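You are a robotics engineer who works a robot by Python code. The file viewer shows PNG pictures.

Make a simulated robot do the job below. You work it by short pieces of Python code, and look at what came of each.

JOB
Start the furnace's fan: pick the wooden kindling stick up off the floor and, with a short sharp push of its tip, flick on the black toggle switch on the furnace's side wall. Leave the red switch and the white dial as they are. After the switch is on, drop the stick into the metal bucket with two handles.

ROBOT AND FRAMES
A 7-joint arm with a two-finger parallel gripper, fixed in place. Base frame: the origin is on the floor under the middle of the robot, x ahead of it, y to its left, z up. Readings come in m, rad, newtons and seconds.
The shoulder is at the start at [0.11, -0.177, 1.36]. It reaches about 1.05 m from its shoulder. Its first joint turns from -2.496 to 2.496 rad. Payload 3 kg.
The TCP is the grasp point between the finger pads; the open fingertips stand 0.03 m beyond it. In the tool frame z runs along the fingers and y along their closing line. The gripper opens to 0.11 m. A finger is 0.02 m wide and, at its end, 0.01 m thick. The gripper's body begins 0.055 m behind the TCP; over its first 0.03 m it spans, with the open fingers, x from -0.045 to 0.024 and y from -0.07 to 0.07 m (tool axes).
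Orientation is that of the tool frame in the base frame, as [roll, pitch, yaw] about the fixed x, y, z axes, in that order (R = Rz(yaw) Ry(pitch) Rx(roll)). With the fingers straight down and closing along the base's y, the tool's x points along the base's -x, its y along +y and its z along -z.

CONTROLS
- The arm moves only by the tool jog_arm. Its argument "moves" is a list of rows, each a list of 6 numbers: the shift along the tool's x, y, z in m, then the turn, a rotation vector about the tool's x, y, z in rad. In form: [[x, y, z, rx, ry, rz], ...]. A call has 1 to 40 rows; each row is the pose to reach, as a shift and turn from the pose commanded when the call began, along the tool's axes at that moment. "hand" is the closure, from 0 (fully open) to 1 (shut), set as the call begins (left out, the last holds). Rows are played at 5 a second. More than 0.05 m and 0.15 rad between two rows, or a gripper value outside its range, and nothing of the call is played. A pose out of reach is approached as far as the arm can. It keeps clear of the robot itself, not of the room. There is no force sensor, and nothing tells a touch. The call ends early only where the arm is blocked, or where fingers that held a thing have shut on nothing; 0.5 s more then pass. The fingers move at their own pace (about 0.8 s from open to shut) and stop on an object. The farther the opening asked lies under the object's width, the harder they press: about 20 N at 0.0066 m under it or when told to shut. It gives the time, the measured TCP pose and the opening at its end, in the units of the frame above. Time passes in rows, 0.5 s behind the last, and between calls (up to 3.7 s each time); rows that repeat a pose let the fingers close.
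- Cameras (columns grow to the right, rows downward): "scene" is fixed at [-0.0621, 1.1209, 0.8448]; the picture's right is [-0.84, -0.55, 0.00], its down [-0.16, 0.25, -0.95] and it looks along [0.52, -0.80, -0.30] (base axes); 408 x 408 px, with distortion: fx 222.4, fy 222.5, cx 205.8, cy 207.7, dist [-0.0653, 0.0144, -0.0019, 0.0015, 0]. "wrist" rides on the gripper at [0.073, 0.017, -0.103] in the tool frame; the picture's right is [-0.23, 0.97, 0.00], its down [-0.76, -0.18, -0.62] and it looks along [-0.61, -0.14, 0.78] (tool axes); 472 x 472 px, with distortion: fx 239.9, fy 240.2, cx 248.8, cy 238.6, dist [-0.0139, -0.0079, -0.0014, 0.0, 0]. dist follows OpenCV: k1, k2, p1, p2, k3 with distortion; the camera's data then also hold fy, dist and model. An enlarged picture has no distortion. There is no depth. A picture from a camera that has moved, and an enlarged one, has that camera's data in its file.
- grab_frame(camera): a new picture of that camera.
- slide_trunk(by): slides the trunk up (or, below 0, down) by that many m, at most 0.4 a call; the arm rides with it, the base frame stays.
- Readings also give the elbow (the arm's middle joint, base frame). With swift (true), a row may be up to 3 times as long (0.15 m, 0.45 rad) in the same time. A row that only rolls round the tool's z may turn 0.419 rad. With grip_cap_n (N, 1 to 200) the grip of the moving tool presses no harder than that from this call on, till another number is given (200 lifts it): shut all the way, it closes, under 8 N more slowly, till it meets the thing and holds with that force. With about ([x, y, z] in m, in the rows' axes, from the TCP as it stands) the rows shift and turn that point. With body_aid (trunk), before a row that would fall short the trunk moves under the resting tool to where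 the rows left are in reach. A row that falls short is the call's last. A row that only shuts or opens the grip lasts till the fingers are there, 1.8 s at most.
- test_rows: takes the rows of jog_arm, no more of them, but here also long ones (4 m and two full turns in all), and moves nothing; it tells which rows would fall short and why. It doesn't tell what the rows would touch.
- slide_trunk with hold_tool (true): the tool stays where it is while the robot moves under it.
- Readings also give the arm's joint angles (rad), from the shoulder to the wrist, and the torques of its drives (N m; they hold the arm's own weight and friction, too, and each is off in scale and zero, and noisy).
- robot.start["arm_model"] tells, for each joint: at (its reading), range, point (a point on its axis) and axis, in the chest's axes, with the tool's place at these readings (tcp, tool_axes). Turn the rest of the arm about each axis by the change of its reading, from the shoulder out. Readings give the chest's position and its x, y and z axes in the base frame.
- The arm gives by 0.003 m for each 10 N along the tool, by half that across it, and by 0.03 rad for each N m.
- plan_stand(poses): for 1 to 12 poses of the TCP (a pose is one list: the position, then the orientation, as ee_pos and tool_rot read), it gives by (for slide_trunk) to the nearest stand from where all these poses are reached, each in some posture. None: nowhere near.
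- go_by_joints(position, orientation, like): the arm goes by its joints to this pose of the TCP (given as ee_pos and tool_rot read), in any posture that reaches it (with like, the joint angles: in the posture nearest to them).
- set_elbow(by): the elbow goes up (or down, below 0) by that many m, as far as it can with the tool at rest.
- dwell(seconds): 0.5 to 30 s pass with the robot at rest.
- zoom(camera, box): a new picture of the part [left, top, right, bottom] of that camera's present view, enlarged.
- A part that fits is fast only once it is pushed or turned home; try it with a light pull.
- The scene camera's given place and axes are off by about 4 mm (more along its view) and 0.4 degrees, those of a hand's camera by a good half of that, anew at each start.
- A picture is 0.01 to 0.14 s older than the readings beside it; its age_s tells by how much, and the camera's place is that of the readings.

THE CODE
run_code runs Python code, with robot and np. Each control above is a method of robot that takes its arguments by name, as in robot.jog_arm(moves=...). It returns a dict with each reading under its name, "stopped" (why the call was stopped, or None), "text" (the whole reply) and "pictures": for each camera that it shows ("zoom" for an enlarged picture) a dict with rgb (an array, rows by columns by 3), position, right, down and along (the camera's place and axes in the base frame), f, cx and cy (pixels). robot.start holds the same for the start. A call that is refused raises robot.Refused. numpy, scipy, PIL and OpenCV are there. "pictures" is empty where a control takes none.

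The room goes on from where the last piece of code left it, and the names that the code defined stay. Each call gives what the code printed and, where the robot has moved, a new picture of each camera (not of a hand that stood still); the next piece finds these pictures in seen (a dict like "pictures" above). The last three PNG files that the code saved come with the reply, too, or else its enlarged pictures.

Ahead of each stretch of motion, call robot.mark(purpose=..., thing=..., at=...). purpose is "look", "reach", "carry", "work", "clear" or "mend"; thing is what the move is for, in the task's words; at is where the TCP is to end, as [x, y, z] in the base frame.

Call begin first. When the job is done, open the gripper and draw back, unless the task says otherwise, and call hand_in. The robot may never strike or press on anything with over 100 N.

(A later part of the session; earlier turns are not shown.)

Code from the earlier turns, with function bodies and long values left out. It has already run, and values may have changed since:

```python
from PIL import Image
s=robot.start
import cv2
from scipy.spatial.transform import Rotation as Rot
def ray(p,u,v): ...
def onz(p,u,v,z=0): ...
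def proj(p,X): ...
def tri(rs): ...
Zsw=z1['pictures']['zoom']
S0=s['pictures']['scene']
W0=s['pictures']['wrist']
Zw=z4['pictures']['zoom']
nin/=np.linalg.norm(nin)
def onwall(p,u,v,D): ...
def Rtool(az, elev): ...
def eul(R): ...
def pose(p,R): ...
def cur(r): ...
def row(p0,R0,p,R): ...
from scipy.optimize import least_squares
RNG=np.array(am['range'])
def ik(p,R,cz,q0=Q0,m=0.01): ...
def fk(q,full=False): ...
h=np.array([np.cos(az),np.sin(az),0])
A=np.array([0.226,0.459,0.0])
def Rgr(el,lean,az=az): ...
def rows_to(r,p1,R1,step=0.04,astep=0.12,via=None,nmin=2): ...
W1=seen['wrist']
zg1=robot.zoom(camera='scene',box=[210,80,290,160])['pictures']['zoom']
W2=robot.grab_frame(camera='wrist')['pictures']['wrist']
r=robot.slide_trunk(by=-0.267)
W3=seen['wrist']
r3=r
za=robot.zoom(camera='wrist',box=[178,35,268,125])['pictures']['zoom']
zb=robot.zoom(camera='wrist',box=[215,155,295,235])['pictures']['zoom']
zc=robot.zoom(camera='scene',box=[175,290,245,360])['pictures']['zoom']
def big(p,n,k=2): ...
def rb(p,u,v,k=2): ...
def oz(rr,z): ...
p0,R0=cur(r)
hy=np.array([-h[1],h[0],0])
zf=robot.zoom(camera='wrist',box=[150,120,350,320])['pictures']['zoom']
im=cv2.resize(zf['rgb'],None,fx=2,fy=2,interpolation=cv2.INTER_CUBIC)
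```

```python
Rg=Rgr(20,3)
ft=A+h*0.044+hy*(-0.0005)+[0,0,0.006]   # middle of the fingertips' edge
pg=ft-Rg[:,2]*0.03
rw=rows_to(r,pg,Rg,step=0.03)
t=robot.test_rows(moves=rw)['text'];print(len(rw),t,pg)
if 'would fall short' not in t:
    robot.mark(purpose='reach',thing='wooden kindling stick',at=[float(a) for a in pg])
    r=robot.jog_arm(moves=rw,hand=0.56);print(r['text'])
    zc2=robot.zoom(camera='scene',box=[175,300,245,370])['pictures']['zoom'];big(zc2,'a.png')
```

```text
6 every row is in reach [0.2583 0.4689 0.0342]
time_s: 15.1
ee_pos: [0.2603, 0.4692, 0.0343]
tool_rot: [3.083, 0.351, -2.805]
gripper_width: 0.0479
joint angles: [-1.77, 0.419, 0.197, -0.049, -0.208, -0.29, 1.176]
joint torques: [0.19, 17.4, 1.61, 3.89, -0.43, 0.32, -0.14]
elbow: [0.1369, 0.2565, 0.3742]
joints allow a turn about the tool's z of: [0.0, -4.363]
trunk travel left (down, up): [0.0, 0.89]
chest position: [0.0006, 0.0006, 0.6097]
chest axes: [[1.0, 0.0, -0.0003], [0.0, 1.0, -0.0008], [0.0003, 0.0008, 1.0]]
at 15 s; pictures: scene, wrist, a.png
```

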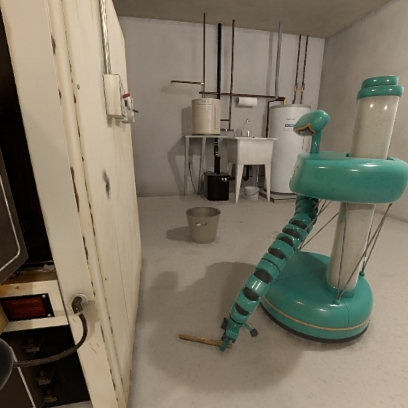

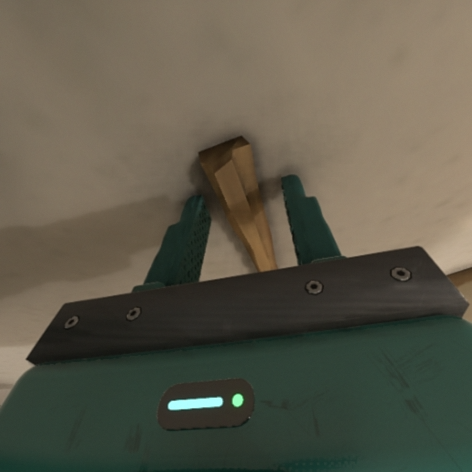

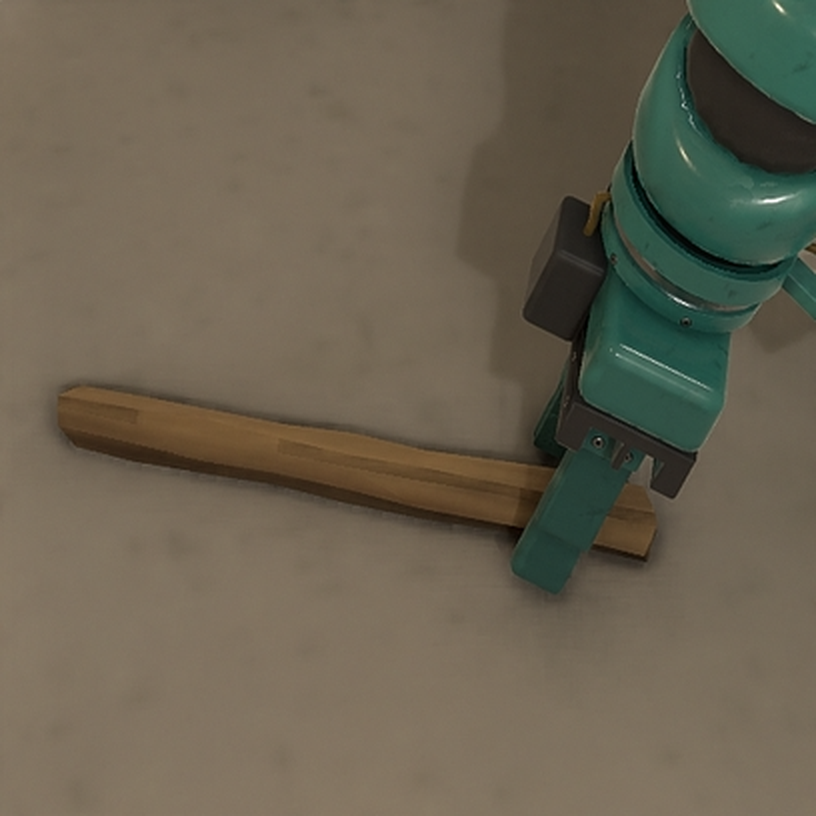

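```python
W4=seen['wrist'];r4=r
zw4=robot.zoom(camera='wrist',box=[170,125,330,285])['pictures']['zoom']
r=robot.jog_arm(moves=[[0,0,0,0,0,0]],hand=1.0);print(r['text'])
r5=r
zc3=robot.zoom(camera='scene',box=[175,300,245,370])['pictures']['zoom'];big(zc3,'a.png')
zw5=robot.zoom(camera='wrist',box=[170,125,330,285])['pictures']['zoom'];big(zw5,'b.png')
```

```text
time_s: 16.1
ee_pos: [0.26, 0.4693, 0.0341]
tool_rot: [3.075, 0.345, -2.809]
gripper_width: 0.0264
joint angles: [-1.772, 0.422, 0.199, -0.056, -0.204, -0.283, 1.175]
joint torques: [-0.61, 17.46, 1.4, 4.0, -0.39, 0.41, -0.16]
elbow: [0.1395, 0.2573, 0.3776]
joints allow a turn about the tool's z of: [0.0, -4.363]
trunk travel left (down, up): [0.0, 0.89]
chest position: [0.0006, 0.0006, 0.6097]
chest axes: [[1.0, 0.0, -0.0003], [0.0, 1.0, -0.0008], [0.0003, 0.0008, 1.0]]
at 16 s; pictures: scene, wrist, a.png, b.png
```

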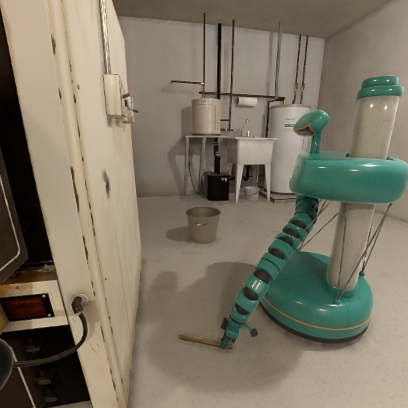

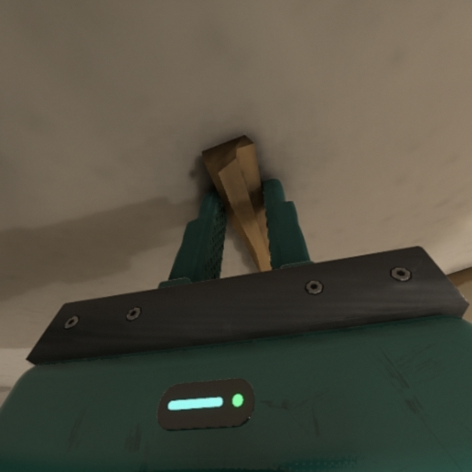

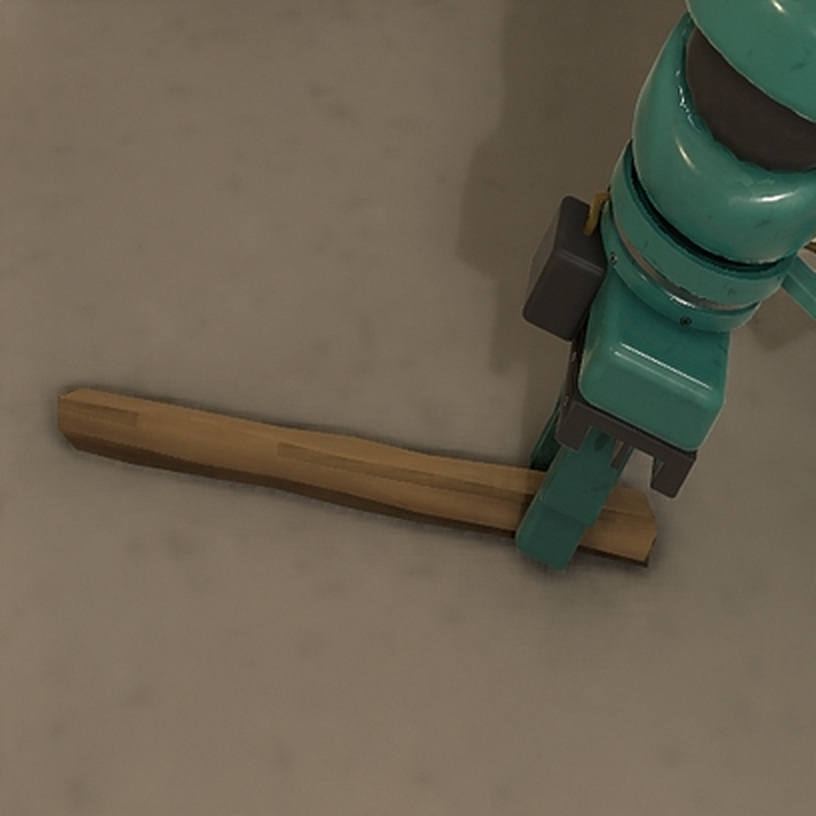

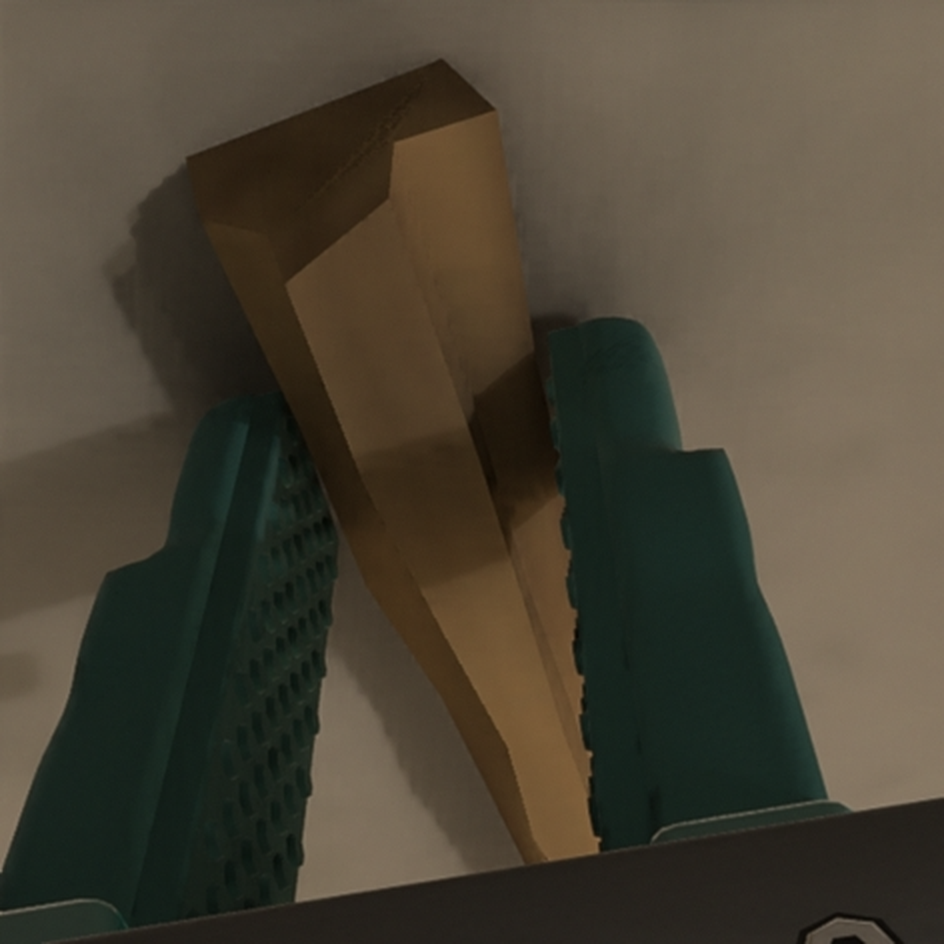

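```python
p0,R0=cur(r)
tgt=p0+[0.005,-0.01,0.07]
robot.mark(purpose='carry',thing='wooden kindling stick',at=[float(a) for a in tgt])
r=robot.jog_arm(moves=rows_to(r,tgt,R0,step=0.025));print(r['text'])
r6=r
zc4=robot.zoom(camera='scene',box=[175,290,245,360])['pictures']['zoom'];big(zc4,'a.png')
zw6=robot.zoom(camera='wrist',box=[170,125,330,285])['pictures']['zoom'];big(zw6,'b.png')
```

```text
time_s: 17.5
ee_pos: [0.2633, 0.4596, 0.1037]
tool_rot: [3.077, 0.348, -2.805]
gripper_width: 0.0264
joint angles: [-1.951, 0.532, 0.361, -0.166, -0.389, -0.23, 1.152]
joint torques: [-0.33, 16.02, -0.12, 4.33, -0.4, 0.32, -0.18]
elbow: [0.1349, 0.2678, 0.4696]
joints allow a turn about the tool's z of: [1.92, -4.538]
trunk travel left (down, up): [0.0, 0.89]
chest position: [0.0006, 0.0006, 0.6097]
chest axes: [[1.0, 0.0, -0.0003], [0.0, 1.0, -0.0009], [0.0003, 0.0009, 1.0]]
at 18 s; pictures: scene, wrist, a.png, b.png
```

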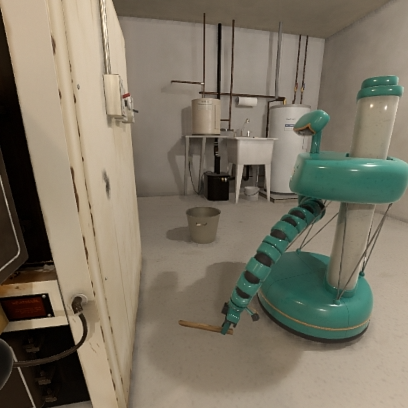

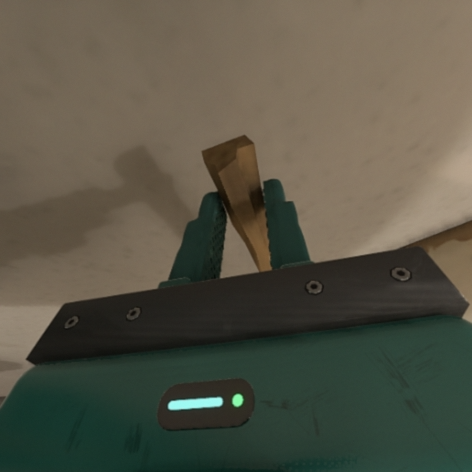

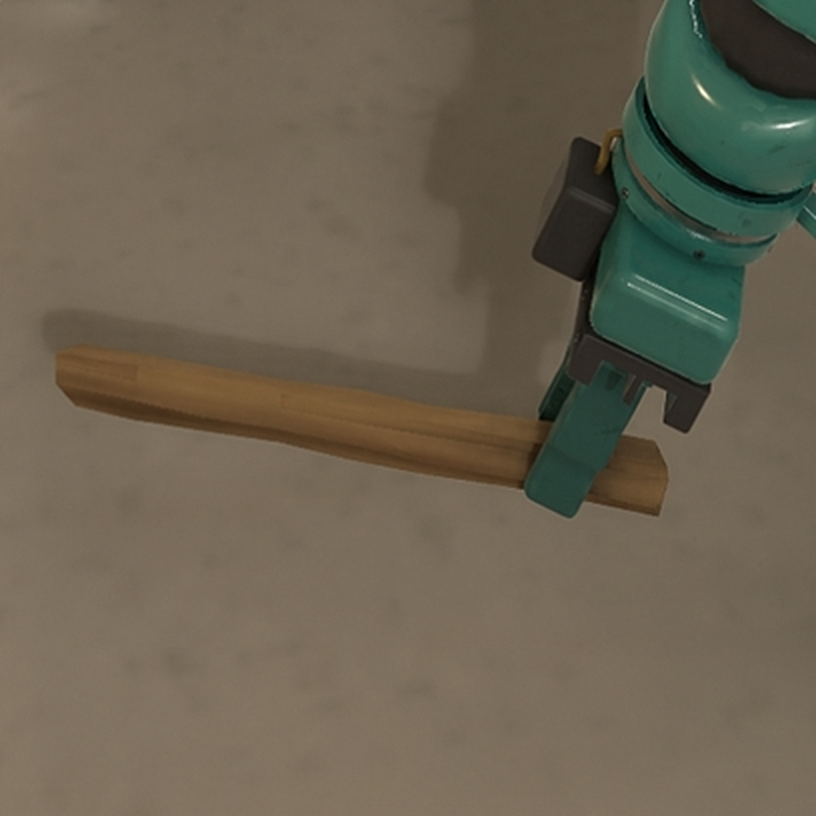

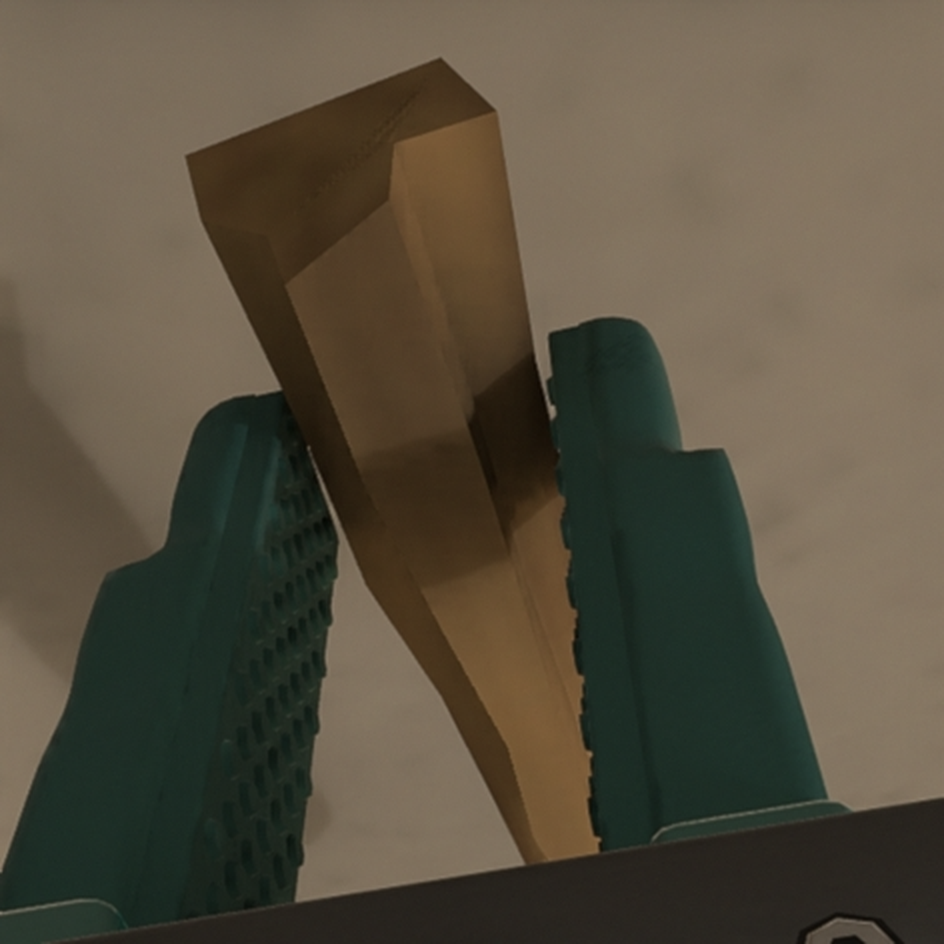

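```python
qn=np.array(r['joint angles'])
Rf=Rtool(np.radians(45),np.radians(98))
for up in (0.1,0.2,0.3,0.4):
    for p in ([0.50,0.33,0.72],[0.73,0.35,0.69],[0.73,0.35,0.76],[0.62,0.46,0.76],[0.80,0.28,0.76]):
        q,e,er=ik(np.array(p),Rf,0.61+up,qn);print(up,p,q,round(e,4))
for up in (0.3,0.4):
    rw=rows_to(r,np.array([0.52,0.33,0.70-up]),Rtool(np.radians(40),np.radians(98)))
    print(len(rw),robot.test_rows(moves=rw)['text'])
```

```text
0.1 [0.5, 0.33, 0.72] [-1.1433  0.2206  0.5575  0.5591  0.2801 -0.4134  0.7993] 0.0
0.1 [0.73, 0.35, 0.69] [-1.5161  0.3779  0.6183  0.1584 -1.931   0.1315  2.4659] 0.0001
0.1 [0.73, 0.35, 0.76] [-1.5362  0.4591  0.6183  0.147  -2.1023  0.1719  2.4361] 0.0
0.1 [0.62, 0.46, 0.76] [-1.8336  0.4844  0.6183  0.1242 -2.6167  0.1136  2.7792] 0.0001
0.1 [0.8, 0.28, 0.76] [-1.4166  0.556   0.6183  0.0622 -1.8156  0.2107  1.8553] 0.0
0.2 [0.5, 0.33, 0.72] [-1.1892  0.1308  0.5875  0.5435  0.0613 -0.355   1.0244] 0.0
0.2 [0.73, 0.35, 0.69] [-1.5761  0.3218  0.6183  0.1125 -1.1722  0.0864  1.7938] 0.0001
0.2 [0.73, 0.35, 0.76] [-1.5233  0.3537  0.6183  0.1528 -1.8057  0.1126  2.3884] 0.0001
0.2 [0.62, 0.46, 0.76] [-1.8239  0.3812  0.6183  0.1247 -2.5613  0.0614  2.992 ] 0.0023
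0.2 [0.8, 0.28, 0.76] [-1.4083  0.4411  0.6183  0.0699 -1.379   0.1843  1.7108] 0.0
0.3 [0.5, 0.33, 0.72] [-1.2994  0.0596  0.5515  0.4959 -0.2634 -0.2997  1.2353] 0.0
0.3 [0.73, 0.35, 0.69] [-1.5845  0.3303  0.5659  0.0276 -0.3679  0.1463  0.8921] 0.0
0.3 [0.73, 0.35, 0.76] [-1.6125  0.3248  0.6183  0.0785 -0.7999  0.1     1.3936] 0.0
0.3 [0.62, 0.46, 0.76] [-1.735   0.2991  0.546   0.1427 -0.5184 -0.032   1.102 ] 0.0
0.3 [0.8, 0.28, 0.76] [-1.4152  0.4294  0.5969 -0.0051 -0.8944  0.2126  1.1634] 0.0
0.4 [0.5, 0.33, 0.72] [-1.4372  0.021   0.4712  0.425  -0.6728 -0.2498  1.5159] 0.0
0.4 [0.73, 0.35, 0.69] [-1.3474  0.3543  0.3994 -0.0322 -0.1699  0.2321  0.5089] 0.0
0.4 [0.73, 0.35, 0.76] [-1.5436  0.3397  0.5306  0.0043 -0.2822  0.1744  0.7536] 0.0
0.4 [0.62, 0.46, 0.76] [-1.7805  0.4315  0.5264 -0.0848 -0.0114  0.2078  0.2517] 0.0
0.4 [0.8, 0.28, 0.76] [-1.2376  0.3684  0.4588  0.0009 -0.551   0.2191  0.8939] 0.0
14 would fall short: row 4, 5, 6, 7, 8, 9, 10, 11, 12, 13, 14 (row 4: joint 2, 3 at its end (1 is at the shoulder); short by 0.019 m and 0.07 rad; the last pose is in reach with the trunk moved by 0.1 m; with body_aid the robot looks for a place from which the rows are in reach)
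14 would fall short: row 5, 6, 7, 8, 9, 10, 11, 12, 13, 14 (row 5: joint 2, 3, 4 at its end (1 is at the shoulder); short by 0.022 m and 0.087 rad; the last pose is in reach with the trunk moved by 0.05 m; with body_aid the robot looks for a place from which the rows are in reach)
at 18 s; pictures: scene, wrist
```

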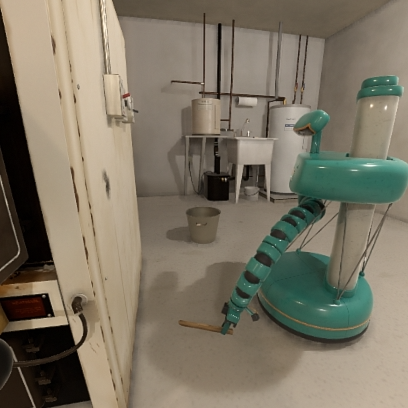

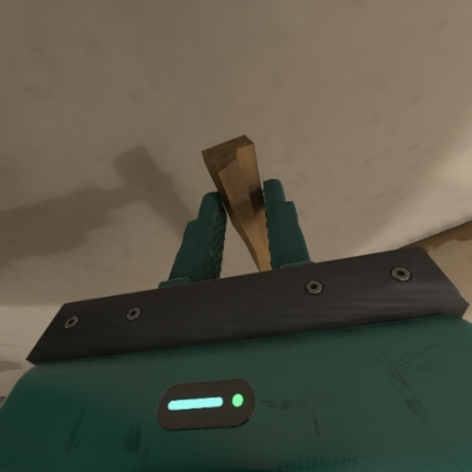

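```python
pS,RS=cur(s)
CAMT=dict(position=RS.T@(W0['position']-pS),right=RS.T@W0['right'],down=RS.T@W0['down'],along=RS.T@W0['along'])
def wcam(p,R):
    c=dict(W0);c['position']=p+R@CAMT['position']
    for k in('right','down','along'):c[k]=R@CAMT[k]
    return c
dd=RS.T@ray(W0,240,274)[1];print('limit',np.degrees(np.arctan2(-dd[0],dd[2])))
o,dsw=ray(Zsw,297,272)
cands=[o+dsw*t for t in (1.0,1.1,1.2)];print(cands,[c@nin for c in cands])
for p in ([0.55,0.40,0.72],[0.60,0.35,0.72],[0.62,0.37,0.72],[0.66,0.28,0.72],[0.66,0.33,0.72]):
  for azd in (35,45):
    R=Rtool(np.radians(azd),np.radians(98));p=np.array(p)
    c=wcam(p,R)
    rw=rows_to(r,p-[0,0,0.4],R,via=[[0.47,0.45,0.16]])
    print(p,azd,round(p@nin,3),[proj(c,x).round() for x in cands],len(rw),robot.test_rows(moves=rw)['text'][:150])
```

```text
limit 45.7403903681827
[array([0.6958, 0.4775, 0.9521]), array([0.7716, 0.4131, 0.9629]), array([0.8474, 0.3488, 0.9736])] [np.float64(0.8292145193330708), np.float64(0.8370311700490097), np.float64(0.8448478207649487)]
[0.55 0.4  0.72] 35 0.671 [array([264., 260.]), array([213., 262.]), array([171., 263.])] 14 would fall short: row 10, 11, 12, 13, 14 (row 10: joint 3, 4, 5 at its end (1 is at the shoulder); short by 0.007 m and 0.017 rad; the last pose is in
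[0.55 0.4  0.72] 45 0.671 [array([248., 266.]), array([196., 274.]), array([151., 282.])] 14 would fall short: row 8, 9, 10, 11, 12, 13, 14 (row 8: joint 3, 4, 5 at its end (1 is at the shoulder); short by 0.009 m and 0.035 rad; the last pose 
[0.6  0.35 0.72] 35 0.671 [array([307., 259.]), array([250., 261.]), array([203., 262.])] 14 would fall short: row 9, 10, 11, 12, 13, 14 (row 9: joint 3, 4 at its end (1 is at the shoulder); short by 0.031 m and 0.105 rad; the last pose is in 
[0.6  0.35 0.72] 45 0.671 [array([290., 259.]), array([234., 268.]), array([185., 276.])] 14 would fall short: row 7, 8, 9, 10, 11, 12, 13, 14 (row 7: joint 3, 4 at its end (1 is at the shoulder); short by 0.006 m and 0.017 rad; the last pose 
[0.62 0.37 0.72] 35 0.7 [array([307., 274.]), array([248., 274.]), array([199., 274.])] 14 would fall short: row 10, 11, 12 (row 10: joint 3, 4 at its end (1 is at the shoulder); short by 0.012 m and 0.035 rad; the last pose is in reach with
[0.62 0.37 0.72] 45 0.7 [array([292., 273.]), array([234., 282.]), array([182., 289.])] 14 would fall short: row 8, 9, 10, 11, 12, 13, 14 (row 8: joint 3, 4 at its end (1 is at the shoulder); short by 0.024 m and 0.07 rad; the last pose is i
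[0.66 0.28 0.72] 35 0.664 [array([368., 254.]), array([303., 256.]), array([249., 258.])] 15 would fall short: row 8, 9, 10, 11, 12, 13, 14, 15 (row 8: joint 2, 3, 4 at its end (1 is at the shoulder); short by 0.036 m and 0.105 rad; the last p
[0.66 0.28 0.72] 45 0.664 [array([345., 246.]), array([285., 257.]), array([232., 266.])] 15 would fall short: row 7, 8, 9, 10, 11, 12, 13, 14, 15 (row 7: joint 2, 3, 4 at its end (1 is at the shoulder); short by 0.029 m and 0.087 rad; the las
[0.66 0.33 0.72] 35 0.699 [array([346., 273.]), array([281., 274.]), array([227., 274.])] 14 would fall short: row 9, 10, 11, 12, 13, 14 (row 9: joint 3, 4, 5 at its end (1 is at the shoulder); short by 0.037 m and 0.105 rad; the last pose is 
[0.66 0.33 0.72] 45 0.699 [array([329., 267.]), array([267., 277.]), array([212., 285.])] 14 would fall short: row 7, 8, 9, 10, 11, 12, 13, 14 (row 7: joint 3, 4, 5 at its end (1 is at the shoulder); short by 0.013 m and 0.035 rad; the last po
at 18 s; pictures: scene, wrist
```

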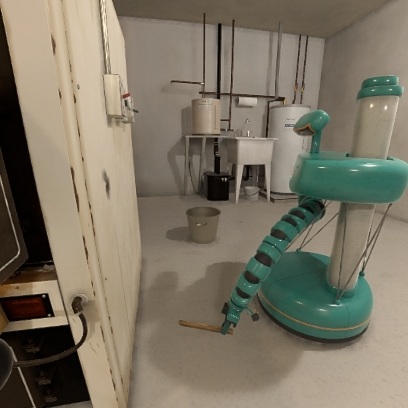

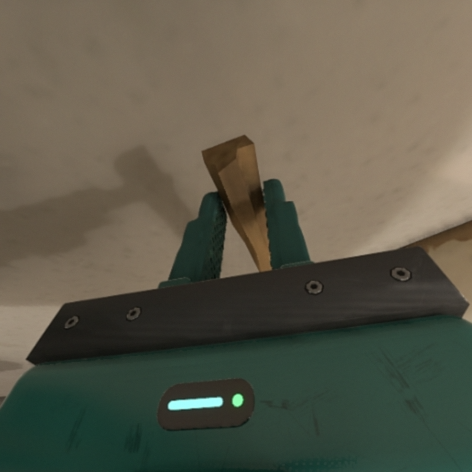

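```python
p5,R5=cur(r5)
tipW=A+h*0.237+hy*0.0005+[0,0,0.009];buttW=A+h*0.003+hy*0.0+[0,0,0.009]
TIP=R5.T@(tipW-p5);BUTT=R5.T@(buttW-p5);print(TIP,BUTT)
pv=np.array([0.46,0.42,0.75]);Rv=Rtool(np.radians(45),np.radians(98))
like0=np.array([-1.2,0.15,0.1,0.35,0,-0.15,0.3])
qv,e,er=ik(pv,Rv,1.01,like0);print(qv,e,[proj(wcam(pv,Rv),x).round() for x in cands])
for u in np.linspace(0,1,9):
    a,B,pts=fk(qn+(qv-qn)*u,True);a=a+[0,0,1.01]
    print(a,a+B@TIP,round((a+B@TIP)@nin,3),pts[9]+[0,0,1.01])
q=qv
for u in np.linspace(0,1,5):
    q,e,er=ik(pv+(np.array([0.72,0.36,0.72])-pv)*u,Rv,1.01,q);print(q,round(e,4))
```

```text
[-0.1811  0.0009  0.092 ] [0.0391 0.0006 0.0127]
[-1.2032  0.1315  0.0154  0.4005 -0.9874 -0.1642  0.8992] 1.0998865512378825e-05 [array([202., 241.]), array([155., 251.]), array([114., 259.])]
[0.2625 0.4575 0.5044] [0.4505 0.5303 0.4801] 0.694 [0.1331 0.2663 0.8677]
[0.3465 0.5018 0.53  ] [0.5283 0.5893 0.5535] 0.79 [0.1589 0.2639 0.8377]
[0.4035 0.5337 0.5595] [0.5685 0.6325 0.625 ] 0.849 [0.1811 0.2547 0.8049]
[0.4363 0.5534 0.5883] [0.578  0.659  0.6883] 0.875 [0.1992 0.2385 0.7707]
[0.4505 0.5595 0.6153] [0.5671 0.6662 0.7429] 0.872 [0.2126 0.2154 0.7365]
[0.4534 0.5506 0.6425] [0.5464 0.6518 0.7921] 0.847 [0.221  0.1862 0.7042]
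[0.4522 0.5253 0.6729] [0.5255 0.6143 0.8402] 0.806 [0.224  0.1518 0.6755]
[0.4532 0.4823 0.7087] [0.5112 0.5528 0.8901] 0.752 [0.2216 0.114  0.6519]
[0.46 0.42 0.75] [0.506  0.4672 0.9421] 0.688 [0.2141 0.0742 0.6345]
[-1.2031  0.1316  0.0154  0.4004 -0.9878 -0.1641  0.8995] 0.0
[-1.1199  0.1465  0.0701  0.3733 -0.8592 -0.128   0.9134] 0.0
[-1.0441  0.1718  0.1095  0.331  -0.7986 -0.0802  0.9543] 0.0
[-0.8979  0.2104  0.0767  0.2758 -0.8386 -0.017   0.9575] 0.0
[-0.6797  0.263  -0.0094  0.1988 -0.6464  0.0518  0.6401] 0.0
at 18 s; pictures: none, as the robot has not moved
```

```python
def ik3(p,R,cz,q0,q3):
    def res(q):
        a,B=fk(q);return np.r_[a+[0,0,cz]-p,0.3*Rot.from_matrix(B.T@R).as_rotvec(),0.2*(q[2]-q3)]
    rr=least_squares(res,np.clip(q0,RNG[:,0]+0.02,RNG[:,1]-0.02),bounds=(RNG[:,0]+.01,RNG[:,1]-.01))
    return rr.x,np.linalg.norm(rr.fun)
for pv in (np.array([0.46,0.42,0.75]),np.array([0.44,0.40,0.75]),np.array([0.50,0.40,0.76])):
  q=qv.copy();print(pv,[proj(wcam(pv,Rv),x).round() for x in cands])
  for q3 in (0.15,0.3,0.4,0.5,0.58):
    q,e=ik3(pv,Rv,1.01,q,q3)
    m=[]
    for u in np.linspace(0,1,21):
        a,B=fk(qn+(q-qn)*u);m.append((a+B@TIP)@nin)
    print(q,round(e,4),round(max(m),3))
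```

```text
[0.46 0.42 0.75] [array([202., 241.]), array([155., 251.]), array([114., 259.])]
[-1.3373  0.1265  0.15    0.3982 -0.9039 -0.1989  1.0526] 0.0 0.877
[-1.4935  0.1137  0.3     0.3877 -0.801  -0.2335  1.2302] 0.0 0.868
[-1.6067  0.0996  0.4     0.375  -0.7243 -0.2538  1.3542] 0.0 0.856
[-1.7333  0.0793  0.5     0.3562 -0.6375 -0.2714  1.4842] 0.0 0.839
[-1.85    0.0561  0.58    0.3352 -0.5562 -0.2835  1.5942] 0.0 0.821
[0.44 0.4  0.75] [array([203., 230.]), array([159., 240.]), array([119., 249.])]
[-1.3484  0.0995  0.15    0.4314 -0.877  -0.2198  1.0111] 0.0 0.872
[-1.4862  0.0866  0.3     0.4238 -0.775  -0.2603  1.1951] 0.0 0.865
[-1.584   0.073   0.4     0.4145 -0.6956 -0.2847  1.3205] 0.0 0.853
[-1.6905  0.054   0.5     0.4007 -0.6046 -0.3068  1.4502] 0.0 0.837
[-1.7853  0.0332  0.58    0.3856 -0.5207 -0.3226  1.5583] 0.0 0.821
[0.5  0.4  0.76] [array([222., 239.]), array([172., 249.]), array([128., 258.])]
[-1.2316  0.1287  0.15    0.4055 -0.7524 -0.1773  0.9243] 0.0 0.889
[-1.3824  0.1167  0.3     0.395  -0.6972 -0.2073  1.1458] 0.0 0.879
[-1.4918  0.1034  0.4     0.3825 -0.6479 -0.225   1.2922] 0.0 0.866
[-1.6138  0.0841  0.5     0.364  -0.5873 -0.2405  1.441 ] 0.0 0.849
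[-1.7259  0.0622  0.58    0.3435 -0.5276 -0.2512  1.564 ] 0.0 0.831
at 18 s; pictures: none, as the robot has not moved
```

```python
wl=[onz(W1,353,27),onz(W1,147,195),onz(W2,418,91),onz(W2,197,228),onz(W3,470,189),onz(W3,290,264)]
print([(w[:2],round(w@nin,3)) for w in wl])
pv=np.array([0.425,0.42,0.75]);qv,e=ik3(pv,Rv,1.01,q,0.56)
m=max((lambda a,B:(a+B@TIP)@nin)(*fk(qn+(qv-qn)*u)) for u in np.linspace(0,1,21));print(qv,e,m)
if min(w@nin for w in wl)-m>0.06:
    robot.mark(purpose='carry',thing='wooden kindling stick',at=[float(a) for a in pv])
    r=robot.slide_trunk(by=0.4);print(r['text'])
    r7=r
    p7,R7=cur(r);u=proj(S0,p7+R7@(TIP+BUTT)/2)
    zc7=robot.zoom(camera='scene',box=[int(u[0]-48),int(u[1]-48),int(u[0]+48),int(u[1]+48)])['pictures']['zoom'];big(zc7,'a.png')
    if r['gripper_width']>0.02:
        r=robot.go_by_joints(position=[float(a) for a in pv],orientation=[float(a) for a in eul(Rv)],like=[float(a) for a in qv]);print(r['text'])
```

```text
[(array([0.3547, 0.918 ]), np.float64(0.901)), (array([1.1041, 0.1609]), np.float64(0.893)), (array([0.353 , 0.9119]), np.float64(0.896)), (array([0.8483, 0.4174]), np.float64(0.894)), (array([0.3845, 0.8851]), np.float64(0.899)), (array([0.6266, 0.6357]), np.float64(0.893))]
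[-1.8502  0.0497  0.56    0.367  -0.5593 -0.3215  1.5399] 5.816361050006403e-09 0.8211450002248215
time_s: 23.0
ee_pos: [0.2631, 0.4601, 0.5037]
tool_rot: [3.078, 0.35, -2.802]
gripper_width: 0.0264
joint angles: [-1.95, 0.531, 0.358, -0.164, -0.386, -0.23, 1.152]
joint torques: [-0.2, 16.72, 0.47, 6.07, -0.56, 0.24, -0.12]
elbow: [0.1357, 0.2687, 0.8666]
trunk travel left (down, up): [-0.4, 0.49]
chest position: [0.0002, 0.0009, 1.0116]
chest axes: [[1.0, 0.0, -0.0002], [0.0, 1.0, -0.0009], [0.0002, 0.0009, 1.0]]
Traceback (most recent call last):
  File "code19", line 13, in <module>
    r=robot.go_by_joints(position=[float(a) for a in pv],orientation=[float(a) for a in eul(Rv)],like=[float(a) for a in qv]);print(r['text'])
Refused: it found no way there; nothing moved
at 23 s; pictures: scene, wrist, a.png
```

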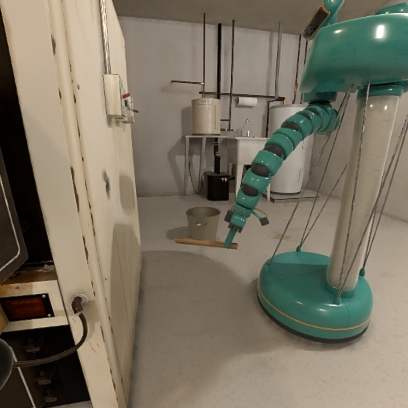

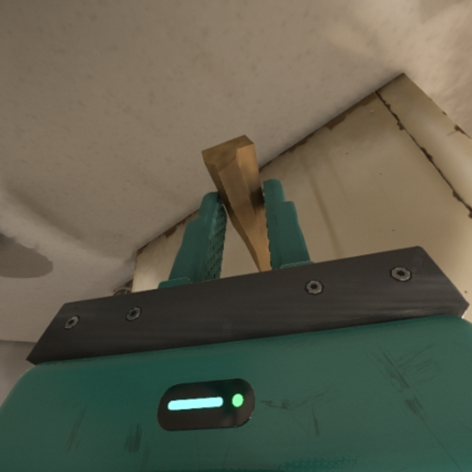

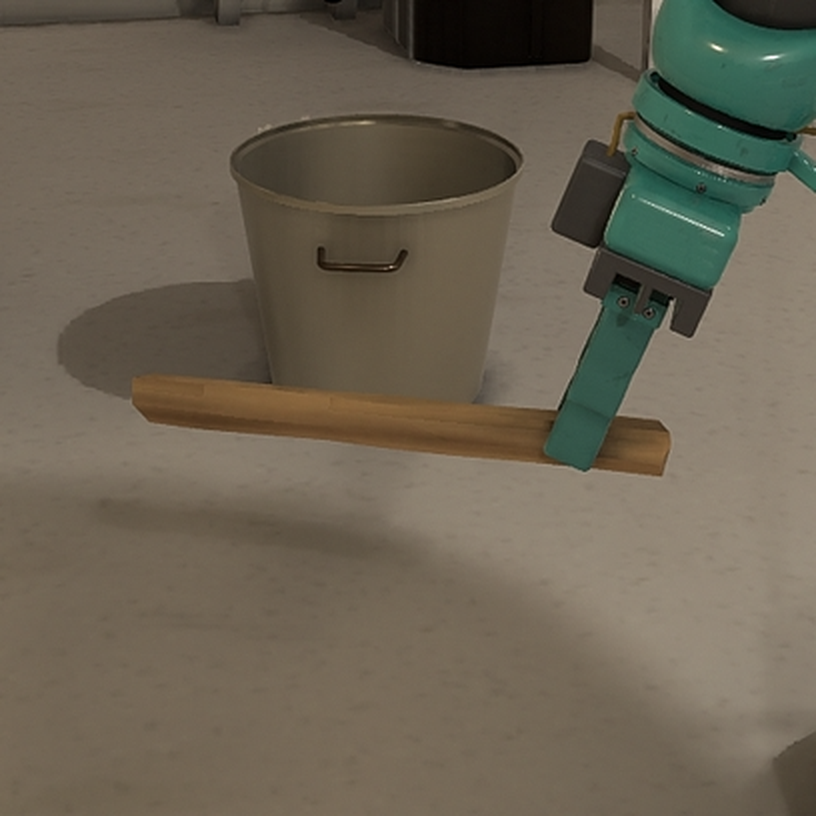

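```python
qn=np.array(r['joint angles']);p0,R0=cur(r)
print(robot.plan_stand(poses=[pose(pv,Rv)])['text'])
def maxwall(rw):
    m=0
    for w in rw:
        p=p0+R0@w[:3];R=R0@Rot.from_rotvec(w[3:]).as_matrix();m=max(m,(p+R@TIP)@nin)
    return round(m,3)
for p in ([0.425,0.42,0.75],[0.44,0.47,0.77],[0.46,0.50,0.78],[0.52,0.46,0.78]):
  for azd in (25,45):
    for via in (None,[[0.40,0.54,0.58]],[[0.40,0.54,0.75]]):
        R=Rtool(np.radians(azd),np.radians(98));p=np.array(p)
        rw=rows_to(r,p,R,via=via)
        print(p,azd,via,maxwall(rw),proj(wcam(p,R),cands[1]).round(),len(rw),robot.test_rows(moves=rw)['text'][:230])
```

```text
by: 0.0
[0.425 0.42  0.75 ] 25 None 0.717 [197. 211.] 14 every row is in reach
[0.425 0.42  0.75 ] 25 [[0.4, 0.54, 0.58]] 0.772 [197. 211.] 14 every row is in reach
[0.425 0.42  0.75 ] 25 [[0.4, 0.54, 0.75]] 0.75 [197. 211.] 14 every row is in reach
[0.425 0.42  0.75 ] 45 None 0.723 [147. 243.] 14 every row is in reach
[0.425 0.42  0.75 ] 45 [[0.4, 0.54, 0.58]] 0.779 [147. 243.] 14 every row is in reach
[0.425 0.42  0.75 ] 45 [[0.4, 0.54, 0.75]] 0.758 [147. 243.] 14 every row is in reach
[0.44 0.47 0.77] 25 None 0.736 [173. 218.] 14 every row is in reach
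[0.44 0.47 0.77] 25 [[0.4, 0.54, 0.58]] 0.783 [173. 218.] 14 every row is in reach
[0.44 0.47 0.77] 25 [[0.4, 0.54, 0.75]] 0.755 [173. 218.] 14 every row is in reach
[0.44 0.47 0.77] 45 None 0.744 [122. 257.] 14 every row is in reach
[0.44 0.47 0.77] 45 [[0.4, 0.54, 0.58]] 0.791 [122. 257.] 14 every row is in reach
[0.44 0.47 0.77] 45 [[0.4, 0.54, 0.75]] 0.763 [122. 257.] 14 every row is in reach
[0.46 0.5  0.78] 25 None 0.756 [158. 227.] 14 every row is in reach
[0.46 0.5  0.78] 25 [[0.4, 0.54, 0.58]] 0.794 [158. 227.] 14 every row is in reach
[0.46 0.5  0.78] 25 [[0.4, 0.54, 0.75]] 0.764 [158. 227.] 14 every row is in reach
[0.46 0.5  0.78] 45 None 0.763 [108. 270.] 14 every row is in reach
[0.46 0.5  0.78] 45 [[0.4, 0.54, 0.58]] 0.801 [108. 270.] 14 every row is in reach
[0.46 0.5  0.78] 45 [[0.4, 0.54, 0.75]] 0.771 [108. 270.] 14 every row is in reach
[0.52 0.46 0.78] 25 None 0.765 [185. 236.] 14 every row is in reach
[0.52 0.46 0.78] 25 [[0.4, 0.54, 0.58]] 0.802 [185. 236.] 14 every row is in reach
[0.52 0.46 0.78] 25 [[0.4, 0.54, 0.75]] 0.779 [185. 236.] 14 every row is in reach
[0.52 0.46 0.78] 45 None 0.772 [144. 270.] 14 every row is in reach
[0.52 0.46 0.78] 45 [[0.4, 0.54, 0.58]] 0.809 [144. 270.] 14 every row is in reach
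[0.52 0.46 0.78] 45 [[0.4, 0.54, 0.75]] 0.786 [144. 270.] 14 every row is in reach
at 23 s; pictures: scene, wrist
```

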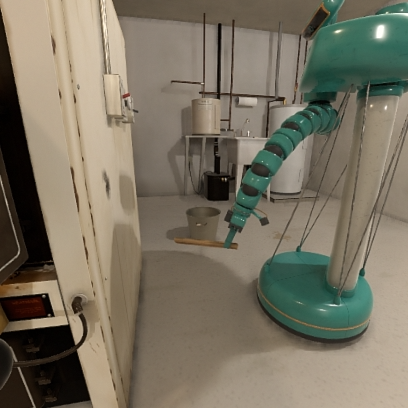

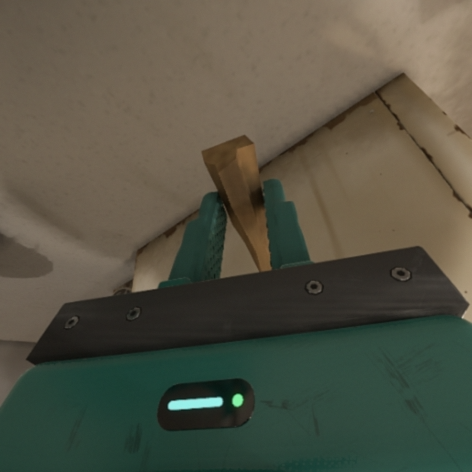

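```python
pv=np.array([0.44,0.46,0.77])
rw=rows_to(r,pv,Rv)
t=robot.test_rows(moves=rw)['text'];print(t)
if 'would fall short' not in t:
    robot.mark(purpose='carry',thing='wooden kindling stick',at=[float(a) for a in pv])
    r=robot.jog_arm(moves=rw);print(r['text']);r8=r
```

```text
every row is in reach
time_s: 29.8
ee_pos: [0.4381, 0.46, 0.7706]
tool_rot: [0.011, 1.43, 0.793]
gripper_width: 0.0264
joint angles: [-1.852, 0.115, 0.51, 0.321, -0.635, -0.271, 1.447]
joint torques: [-0.1, 10.68, 8.39, 4.0, -1.54, 0.18, -0.25]
elbow: [0.2593, 0.0825, 0.6977]
joints allow a turn about the tool's z of: [2.094, -4.538]
trunk travel left (down, up): [-0.4, 0.49]
chest position: [0.0009, 0.0006, 1.0067]
chest axes: [[1.0, 0.0, -0.0008], [0.0, 1.0, -0.0001], [0.0008, 0.0001, 1.0]]
at 30 s; pictures: scene, wrist
```

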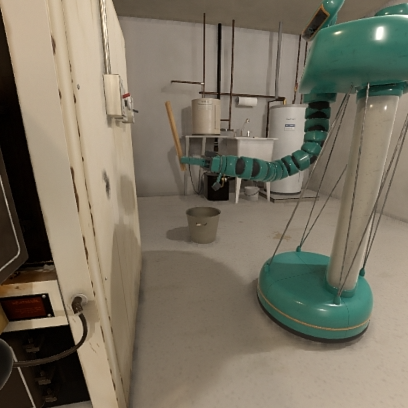

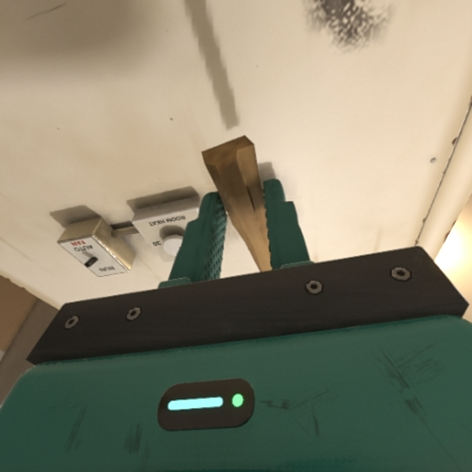

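```python
W8=seen['wrist']
zs_w=robot.zoom(camera='wrist',box=[52,208,136,292])['pictures']['zoom'];big(zs_w,'a.png')
zs_s=robot.zoom(camera='scene',box=[108,88,148,128])['pictures']['zoom'];big(zs_s,'b.png')
zk8=robot.zoom(camera='scene',box=[145,95,225,175])['pictures']['zoom'];big(zk8,'c.png')
```

```text
at 30 s; pictures: a.png, b.png, c.png
```

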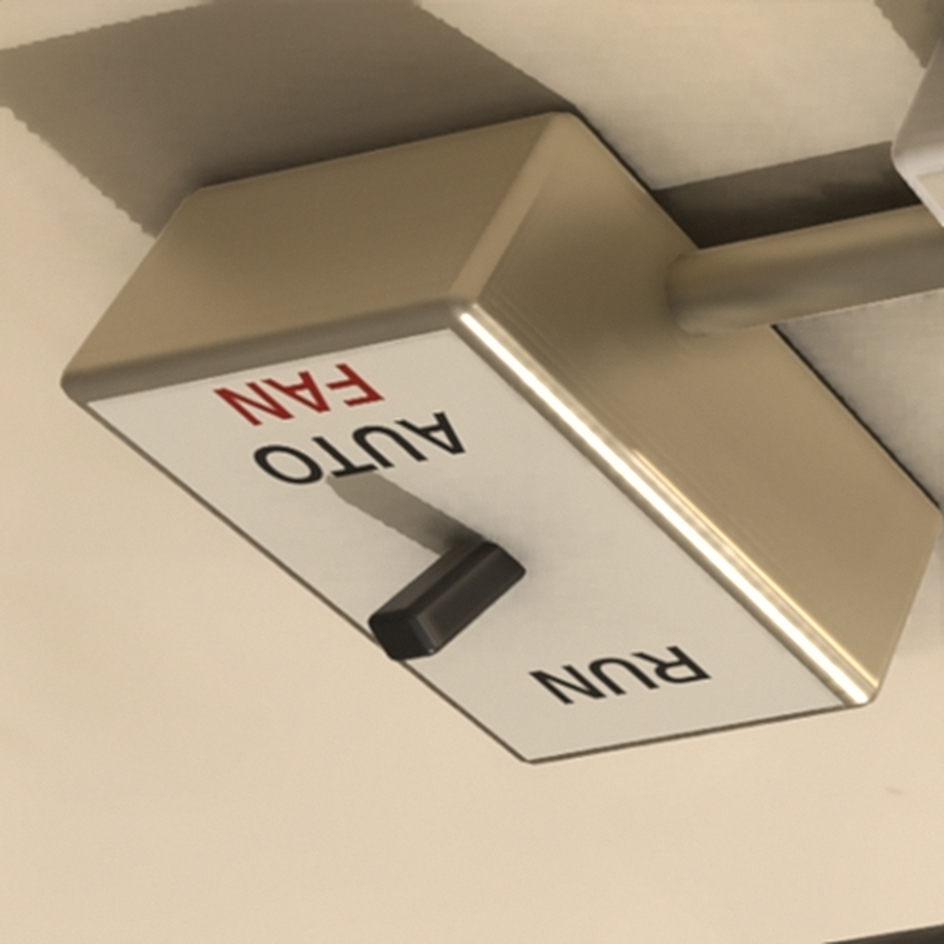

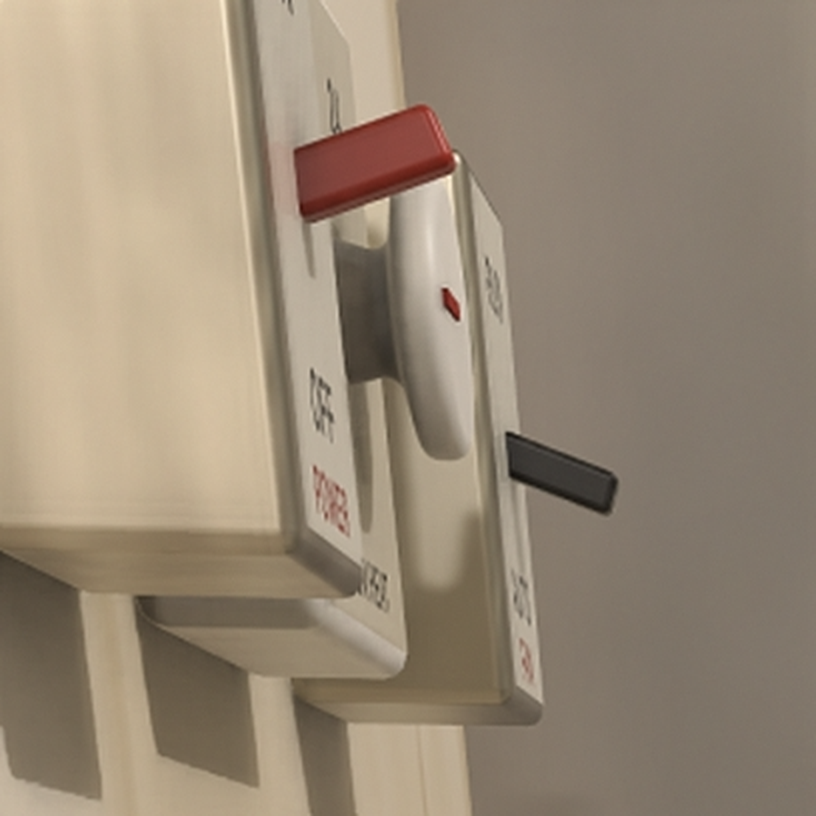

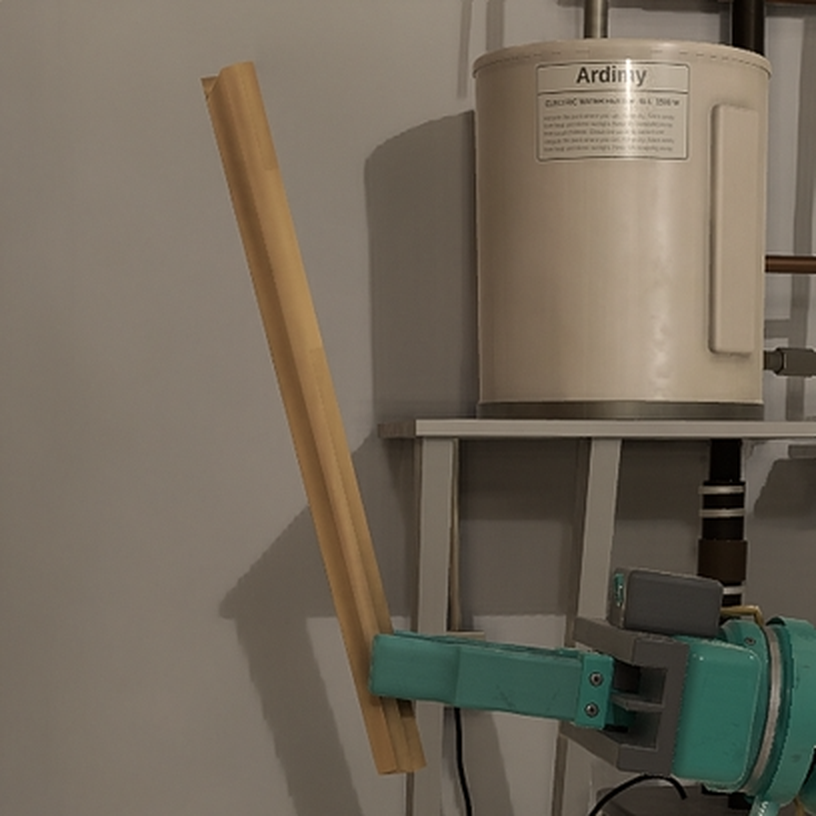

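```python
r1=dict(ee_pos=[0.2576,0.4691,0.8293],tool_rot=[3.094,0.346,-2.806],gripper_width=0.0718)
POS=dict(s=s,r1=r1,r3=r3,r4=r4,r5=r5,r6=r6,r7=r7,r8=r8)
def nrm(Z,uv,k=2):
    o,d=rb(Z,uv[0],uv[1],k);return np.array([d@Z['right'],d@Z['down']])/(d@Z['along'])
OBS=[]
def ob(cam,pn,Z,name,uv,k=2,sig=0.001): OBS.append((cam,pn,Z,name,nrm(Z,uv,k),sig))
for pn,Z,k,a,b,c,d_ in [('r1',zg1,1,(132,241),(150,247),(76,372),(108,382)),('r3',zc,2,(613,297),(644,311),(521,440),(574,467)),('r4',zc2,2,(598,442),(628,456),(511,572),(559,597)),('r7',zc7,2,(623,302),(649,313),(543,456),(590,472)),('r8',zk8,2,(596,679),(592,710),(372,635),(368,694))]:
    ob('s',pn,Z,'scr-',a,k);ob('s',pn,Z,'scr+',b,k);ob('s',pn,Z,'fo-',c,k,0.002);ob('s',pn,Z,'fo+',d_,k,0.002)
ob('w','r3',zf,'fi++',(714,250),sig=0.003);ob('w','r3',zf,'fi+-',(161,372),sig=0.003);ob('w','r3',zf,'fi--',(213,487),sig=0.003)
ob('w','r6',zw6,'fi++',(549,333),sig=0.003)
for n,Z,a,b in [('Wb0',za,(497,85),(649,679)),('Wb1',za,(553,124),(648,673)),('Wb2',za,(437,129),(659,640)),('Wb3',za,(428,178),(657,629)),('Wb4',za,(322,303),(646,603)),('Wt1',zb,(616,818),(55,512)),('Wt2',zb,(558,794),(76,502))]:
    ob('w','r3',Z,n,a);ob('s','r3',zc,n,b,sig=0.0012)
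ob('w','s',Zw,'Wb1',(163,63),1,0.0015);ob('w','s',Zw,'Wt1',(326,408),1,0.0015)
for n,a,b in [('Wend',(403,634),(612,494)),('Wrl',(493,542),(510,476)),('Wru',(526,572),(506,431)),('Wpbn',(448,329),(516,686)),('Wpbf',(86,402),(542,706)),('Wptn',(843,706),(468,168)),('Wptf',(527,760),(504,230))]:
    ob('w','r8',zs_w,n,a);ob('s','r8',zs_s,n,b)
for pn,Z,a,b in [('r5',zc3,(58,397),(80,389)),('r6',zc4,(55,354),(79,346)),('r7',zc7,(132,380),None)]:
    ob('s',pn,Z,'Tt1',a,sig=0.0012)
    if b: ob('s',pn,Z,'Tt2',b,sig=0.0012)
def solve():
    names=sorted({o[3] for o in OBS if o[3][0] in 'WT'});pn=list(POS)
    x0=[np.zeros(12),[0.006,0.02,-0.05],np.zeros(6*len(pn))]
    for n in names:
        if n[0]=='W':
            rs=[]
            for o in OBS:
                if o[3]==n:
                    Z=o[2];d=o[4][0]*Z['right']+o[4][1]*Z['down']+Z['along'];rs.append((Z['position'],d/np.linalg.norm(d)))
            x0.append(tri(rs)[0])
        else:x0.append(TIP)
    x0=np.concatenate(x0);k0=15+6*len(pn)
    def res(x):
        out=[x[0:3]/0.004,x[3:6]/0.006,x[6:9]/0.0023,x[9:12]/0.0035,(x[12:15]-x0[12:15])/0.01]
        TP={}
        for i,n in enumerate(pn):
            e=x[15+6*i:21+6*i];out+=[e[:3]/0.0008,e[3:]/0.002]
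            p,R=cur(POS[n]);TP[n]=(p+e[:3],Rot.from_rotvec(e[3:]).as_matrix()@R,POS[n]['gripper_width'],p,R)
        dS=Rot.from_rotvec(x[3:6]).as_matrix();dW=Rot.from_rotvec(x[9:12]).as_matrix()
        for cam,n,Z,nm,uv,sig in OBS:
            p,R,w,pm,Rm=TP[n];C=np.column_stack([Z['right'],Z['down'],Z['along']])
            if cam=='s':o=Z['position']+x[0:3];C=dS@C
            else:o=p+R@(Rm.T@(Z['position']-pm)+x[6:9]);C=R@dW@Rm.T@C
            sg=lambda c:1 if c=='+' else -1
            if nm[0]=='W':X=x[k0+3*names.index(nm):][:3]
            elif nm[0]=='T':X=p+R@x[k0+3*names.index(nm):][:3]
            elif nm[:3]=='scr':X=p+R@[sg(nm[3])*x[12],w/2+x[13],x[14]]
            elif nm[:2]=='fo':X=p+R@[sg(nm[2])*0.01,w/2+0.008,0.03]
            else:X=p+R@[sg(nm[2])*0.01,sg(nm[3])*(w/2+0.0005),0.03]
            c=C.T@(X-o);out.append((c[:2]/c[2]-uv)/sig)
        return np.concatenate(out)
    rr=least_squares(res,x0,loss='soft_l1',f_scale=2,x_scale=0.003)
    cov=np.linalg.inv(rr.jac.T@rr.jac);sd=np.sqrt(np.diag(cov))
    print('cost',rr.cost,len(rr.fun)-len(x0),'cal',rr.x[:15])
    return rr.x,{n:rr.x[k0+3*i:k0+3*i+3] for i,n in enumerate(names)},{n:sd[k0+3*i:k0+3*i+3] for i,n in enumerate(names)}
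X,PTS,SD=solve()
nin=np.array([0.7105,0.7037,0]);nin/=np.linalg.norm(nin);tw=np.array([-nin[1],nin[0],0]);up=np.array([0,0,1.])
def wf(P):return np.array([P@nin,P@tw,P[2]])
for n in PTS:print(n,PTS[n],SD[n],wf(PTS[n]) if n[0]=='W' else '')
for n in ('Wt1','Wt2','Wb0','Wb1','Wb4'):print(n,R5.T@(PTS[n]-p5))
```

```text
cost 15.848550917574112 70 cal [ 0.002  -0.0057 -0.     -0.0039 -0.0004 -0.0034 -0.0019  0.0019  0.0003
 -0.0015 -0.0047 -0.0007  0.0056  0.0157 -0.0488]
Tt1 [-0.1899  0.002   0.0881] [0.001  0.0037 0.0028] 
Tt2 [-0.1829 -0.0018  0.0833] [0.0012 0.0252 0.0259] 
Wb0 [0.2284 0.4694 0.0018] [0.001  0.0009 0.0021] [0.4926 0.1727 0.0018]
Wb1 [0.2281 0.4731 0.0091] [0.001  0.0009 0.002 ] [0.495  0.1756 0.0091]
Wb2 [0.227  0.4639 0.016 ] [0.001  0.0008 0.0021] [0.4877 0.1699 0.016 ]
Wb3 [0.2287 0.463  0.0197] [0.001  0.0008 0.0021] [0.4884 0.168  0.0197]
Wb4 [0.2373 0.4553 0.0197] [0.001  0.0009 0.0021] [0.489  0.1565 0.0197]
Wend [0.8229 0.3466 0.9702] [0.0035 0.0018 0.0019] [ 0.8286 -0.3328  0.9702]
Wpbf [0.8643 0.3378 0.9249] [0.0039 0.0019 0.0018] [ 0.8518 -0.3682  0.9249]
Wpbn [0.8146 0.3867 0.9246] [0.0032 0.0016 0.0016] [ 0.8509 -0.2985  0.9246]
Wptf [0.8626 0.338  1.0334] [0.0038 0.002  0.0023] [ 0.8507 -0.3668  1.0334]
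Wptn [0.8155 0.3866 1.0353] [0.0033 0.0017 0.0021] [ 0.8515 -0.2992  1.0353]
Wrl [0.8355 0.3656 0.9737] [0.0035 0.0018 0.0019] [ 0.8509 -0.3282  0.9737]
Wru [0.8364 0.3653 0.9833] [0.0035 0.0018 0.002 ] [ 0.8514 -0.329   0.9833]
Wt1 [0.452  0.5462 0.0187] [0.0015 0.0011 0.0015] [0.7054 0.07   0.0187]
Wt2 [0.4484 0.5377 0.0173] [0.0017 0.0011 0.0017] [0.6969 0.0665 0.0173]
Wt1 [-0.1892  0.0044  0.0848]
Wt2 [-0.1829 -0.0024  0.0836]
Wb0 [0.039 0.009 0.021]
Wb1 [0.0357 0.013  0.0147]
Wb4 [ 0.0293 -0.0061  0.0044]
at 30 s; pictures: none, as the robot has not moved
```

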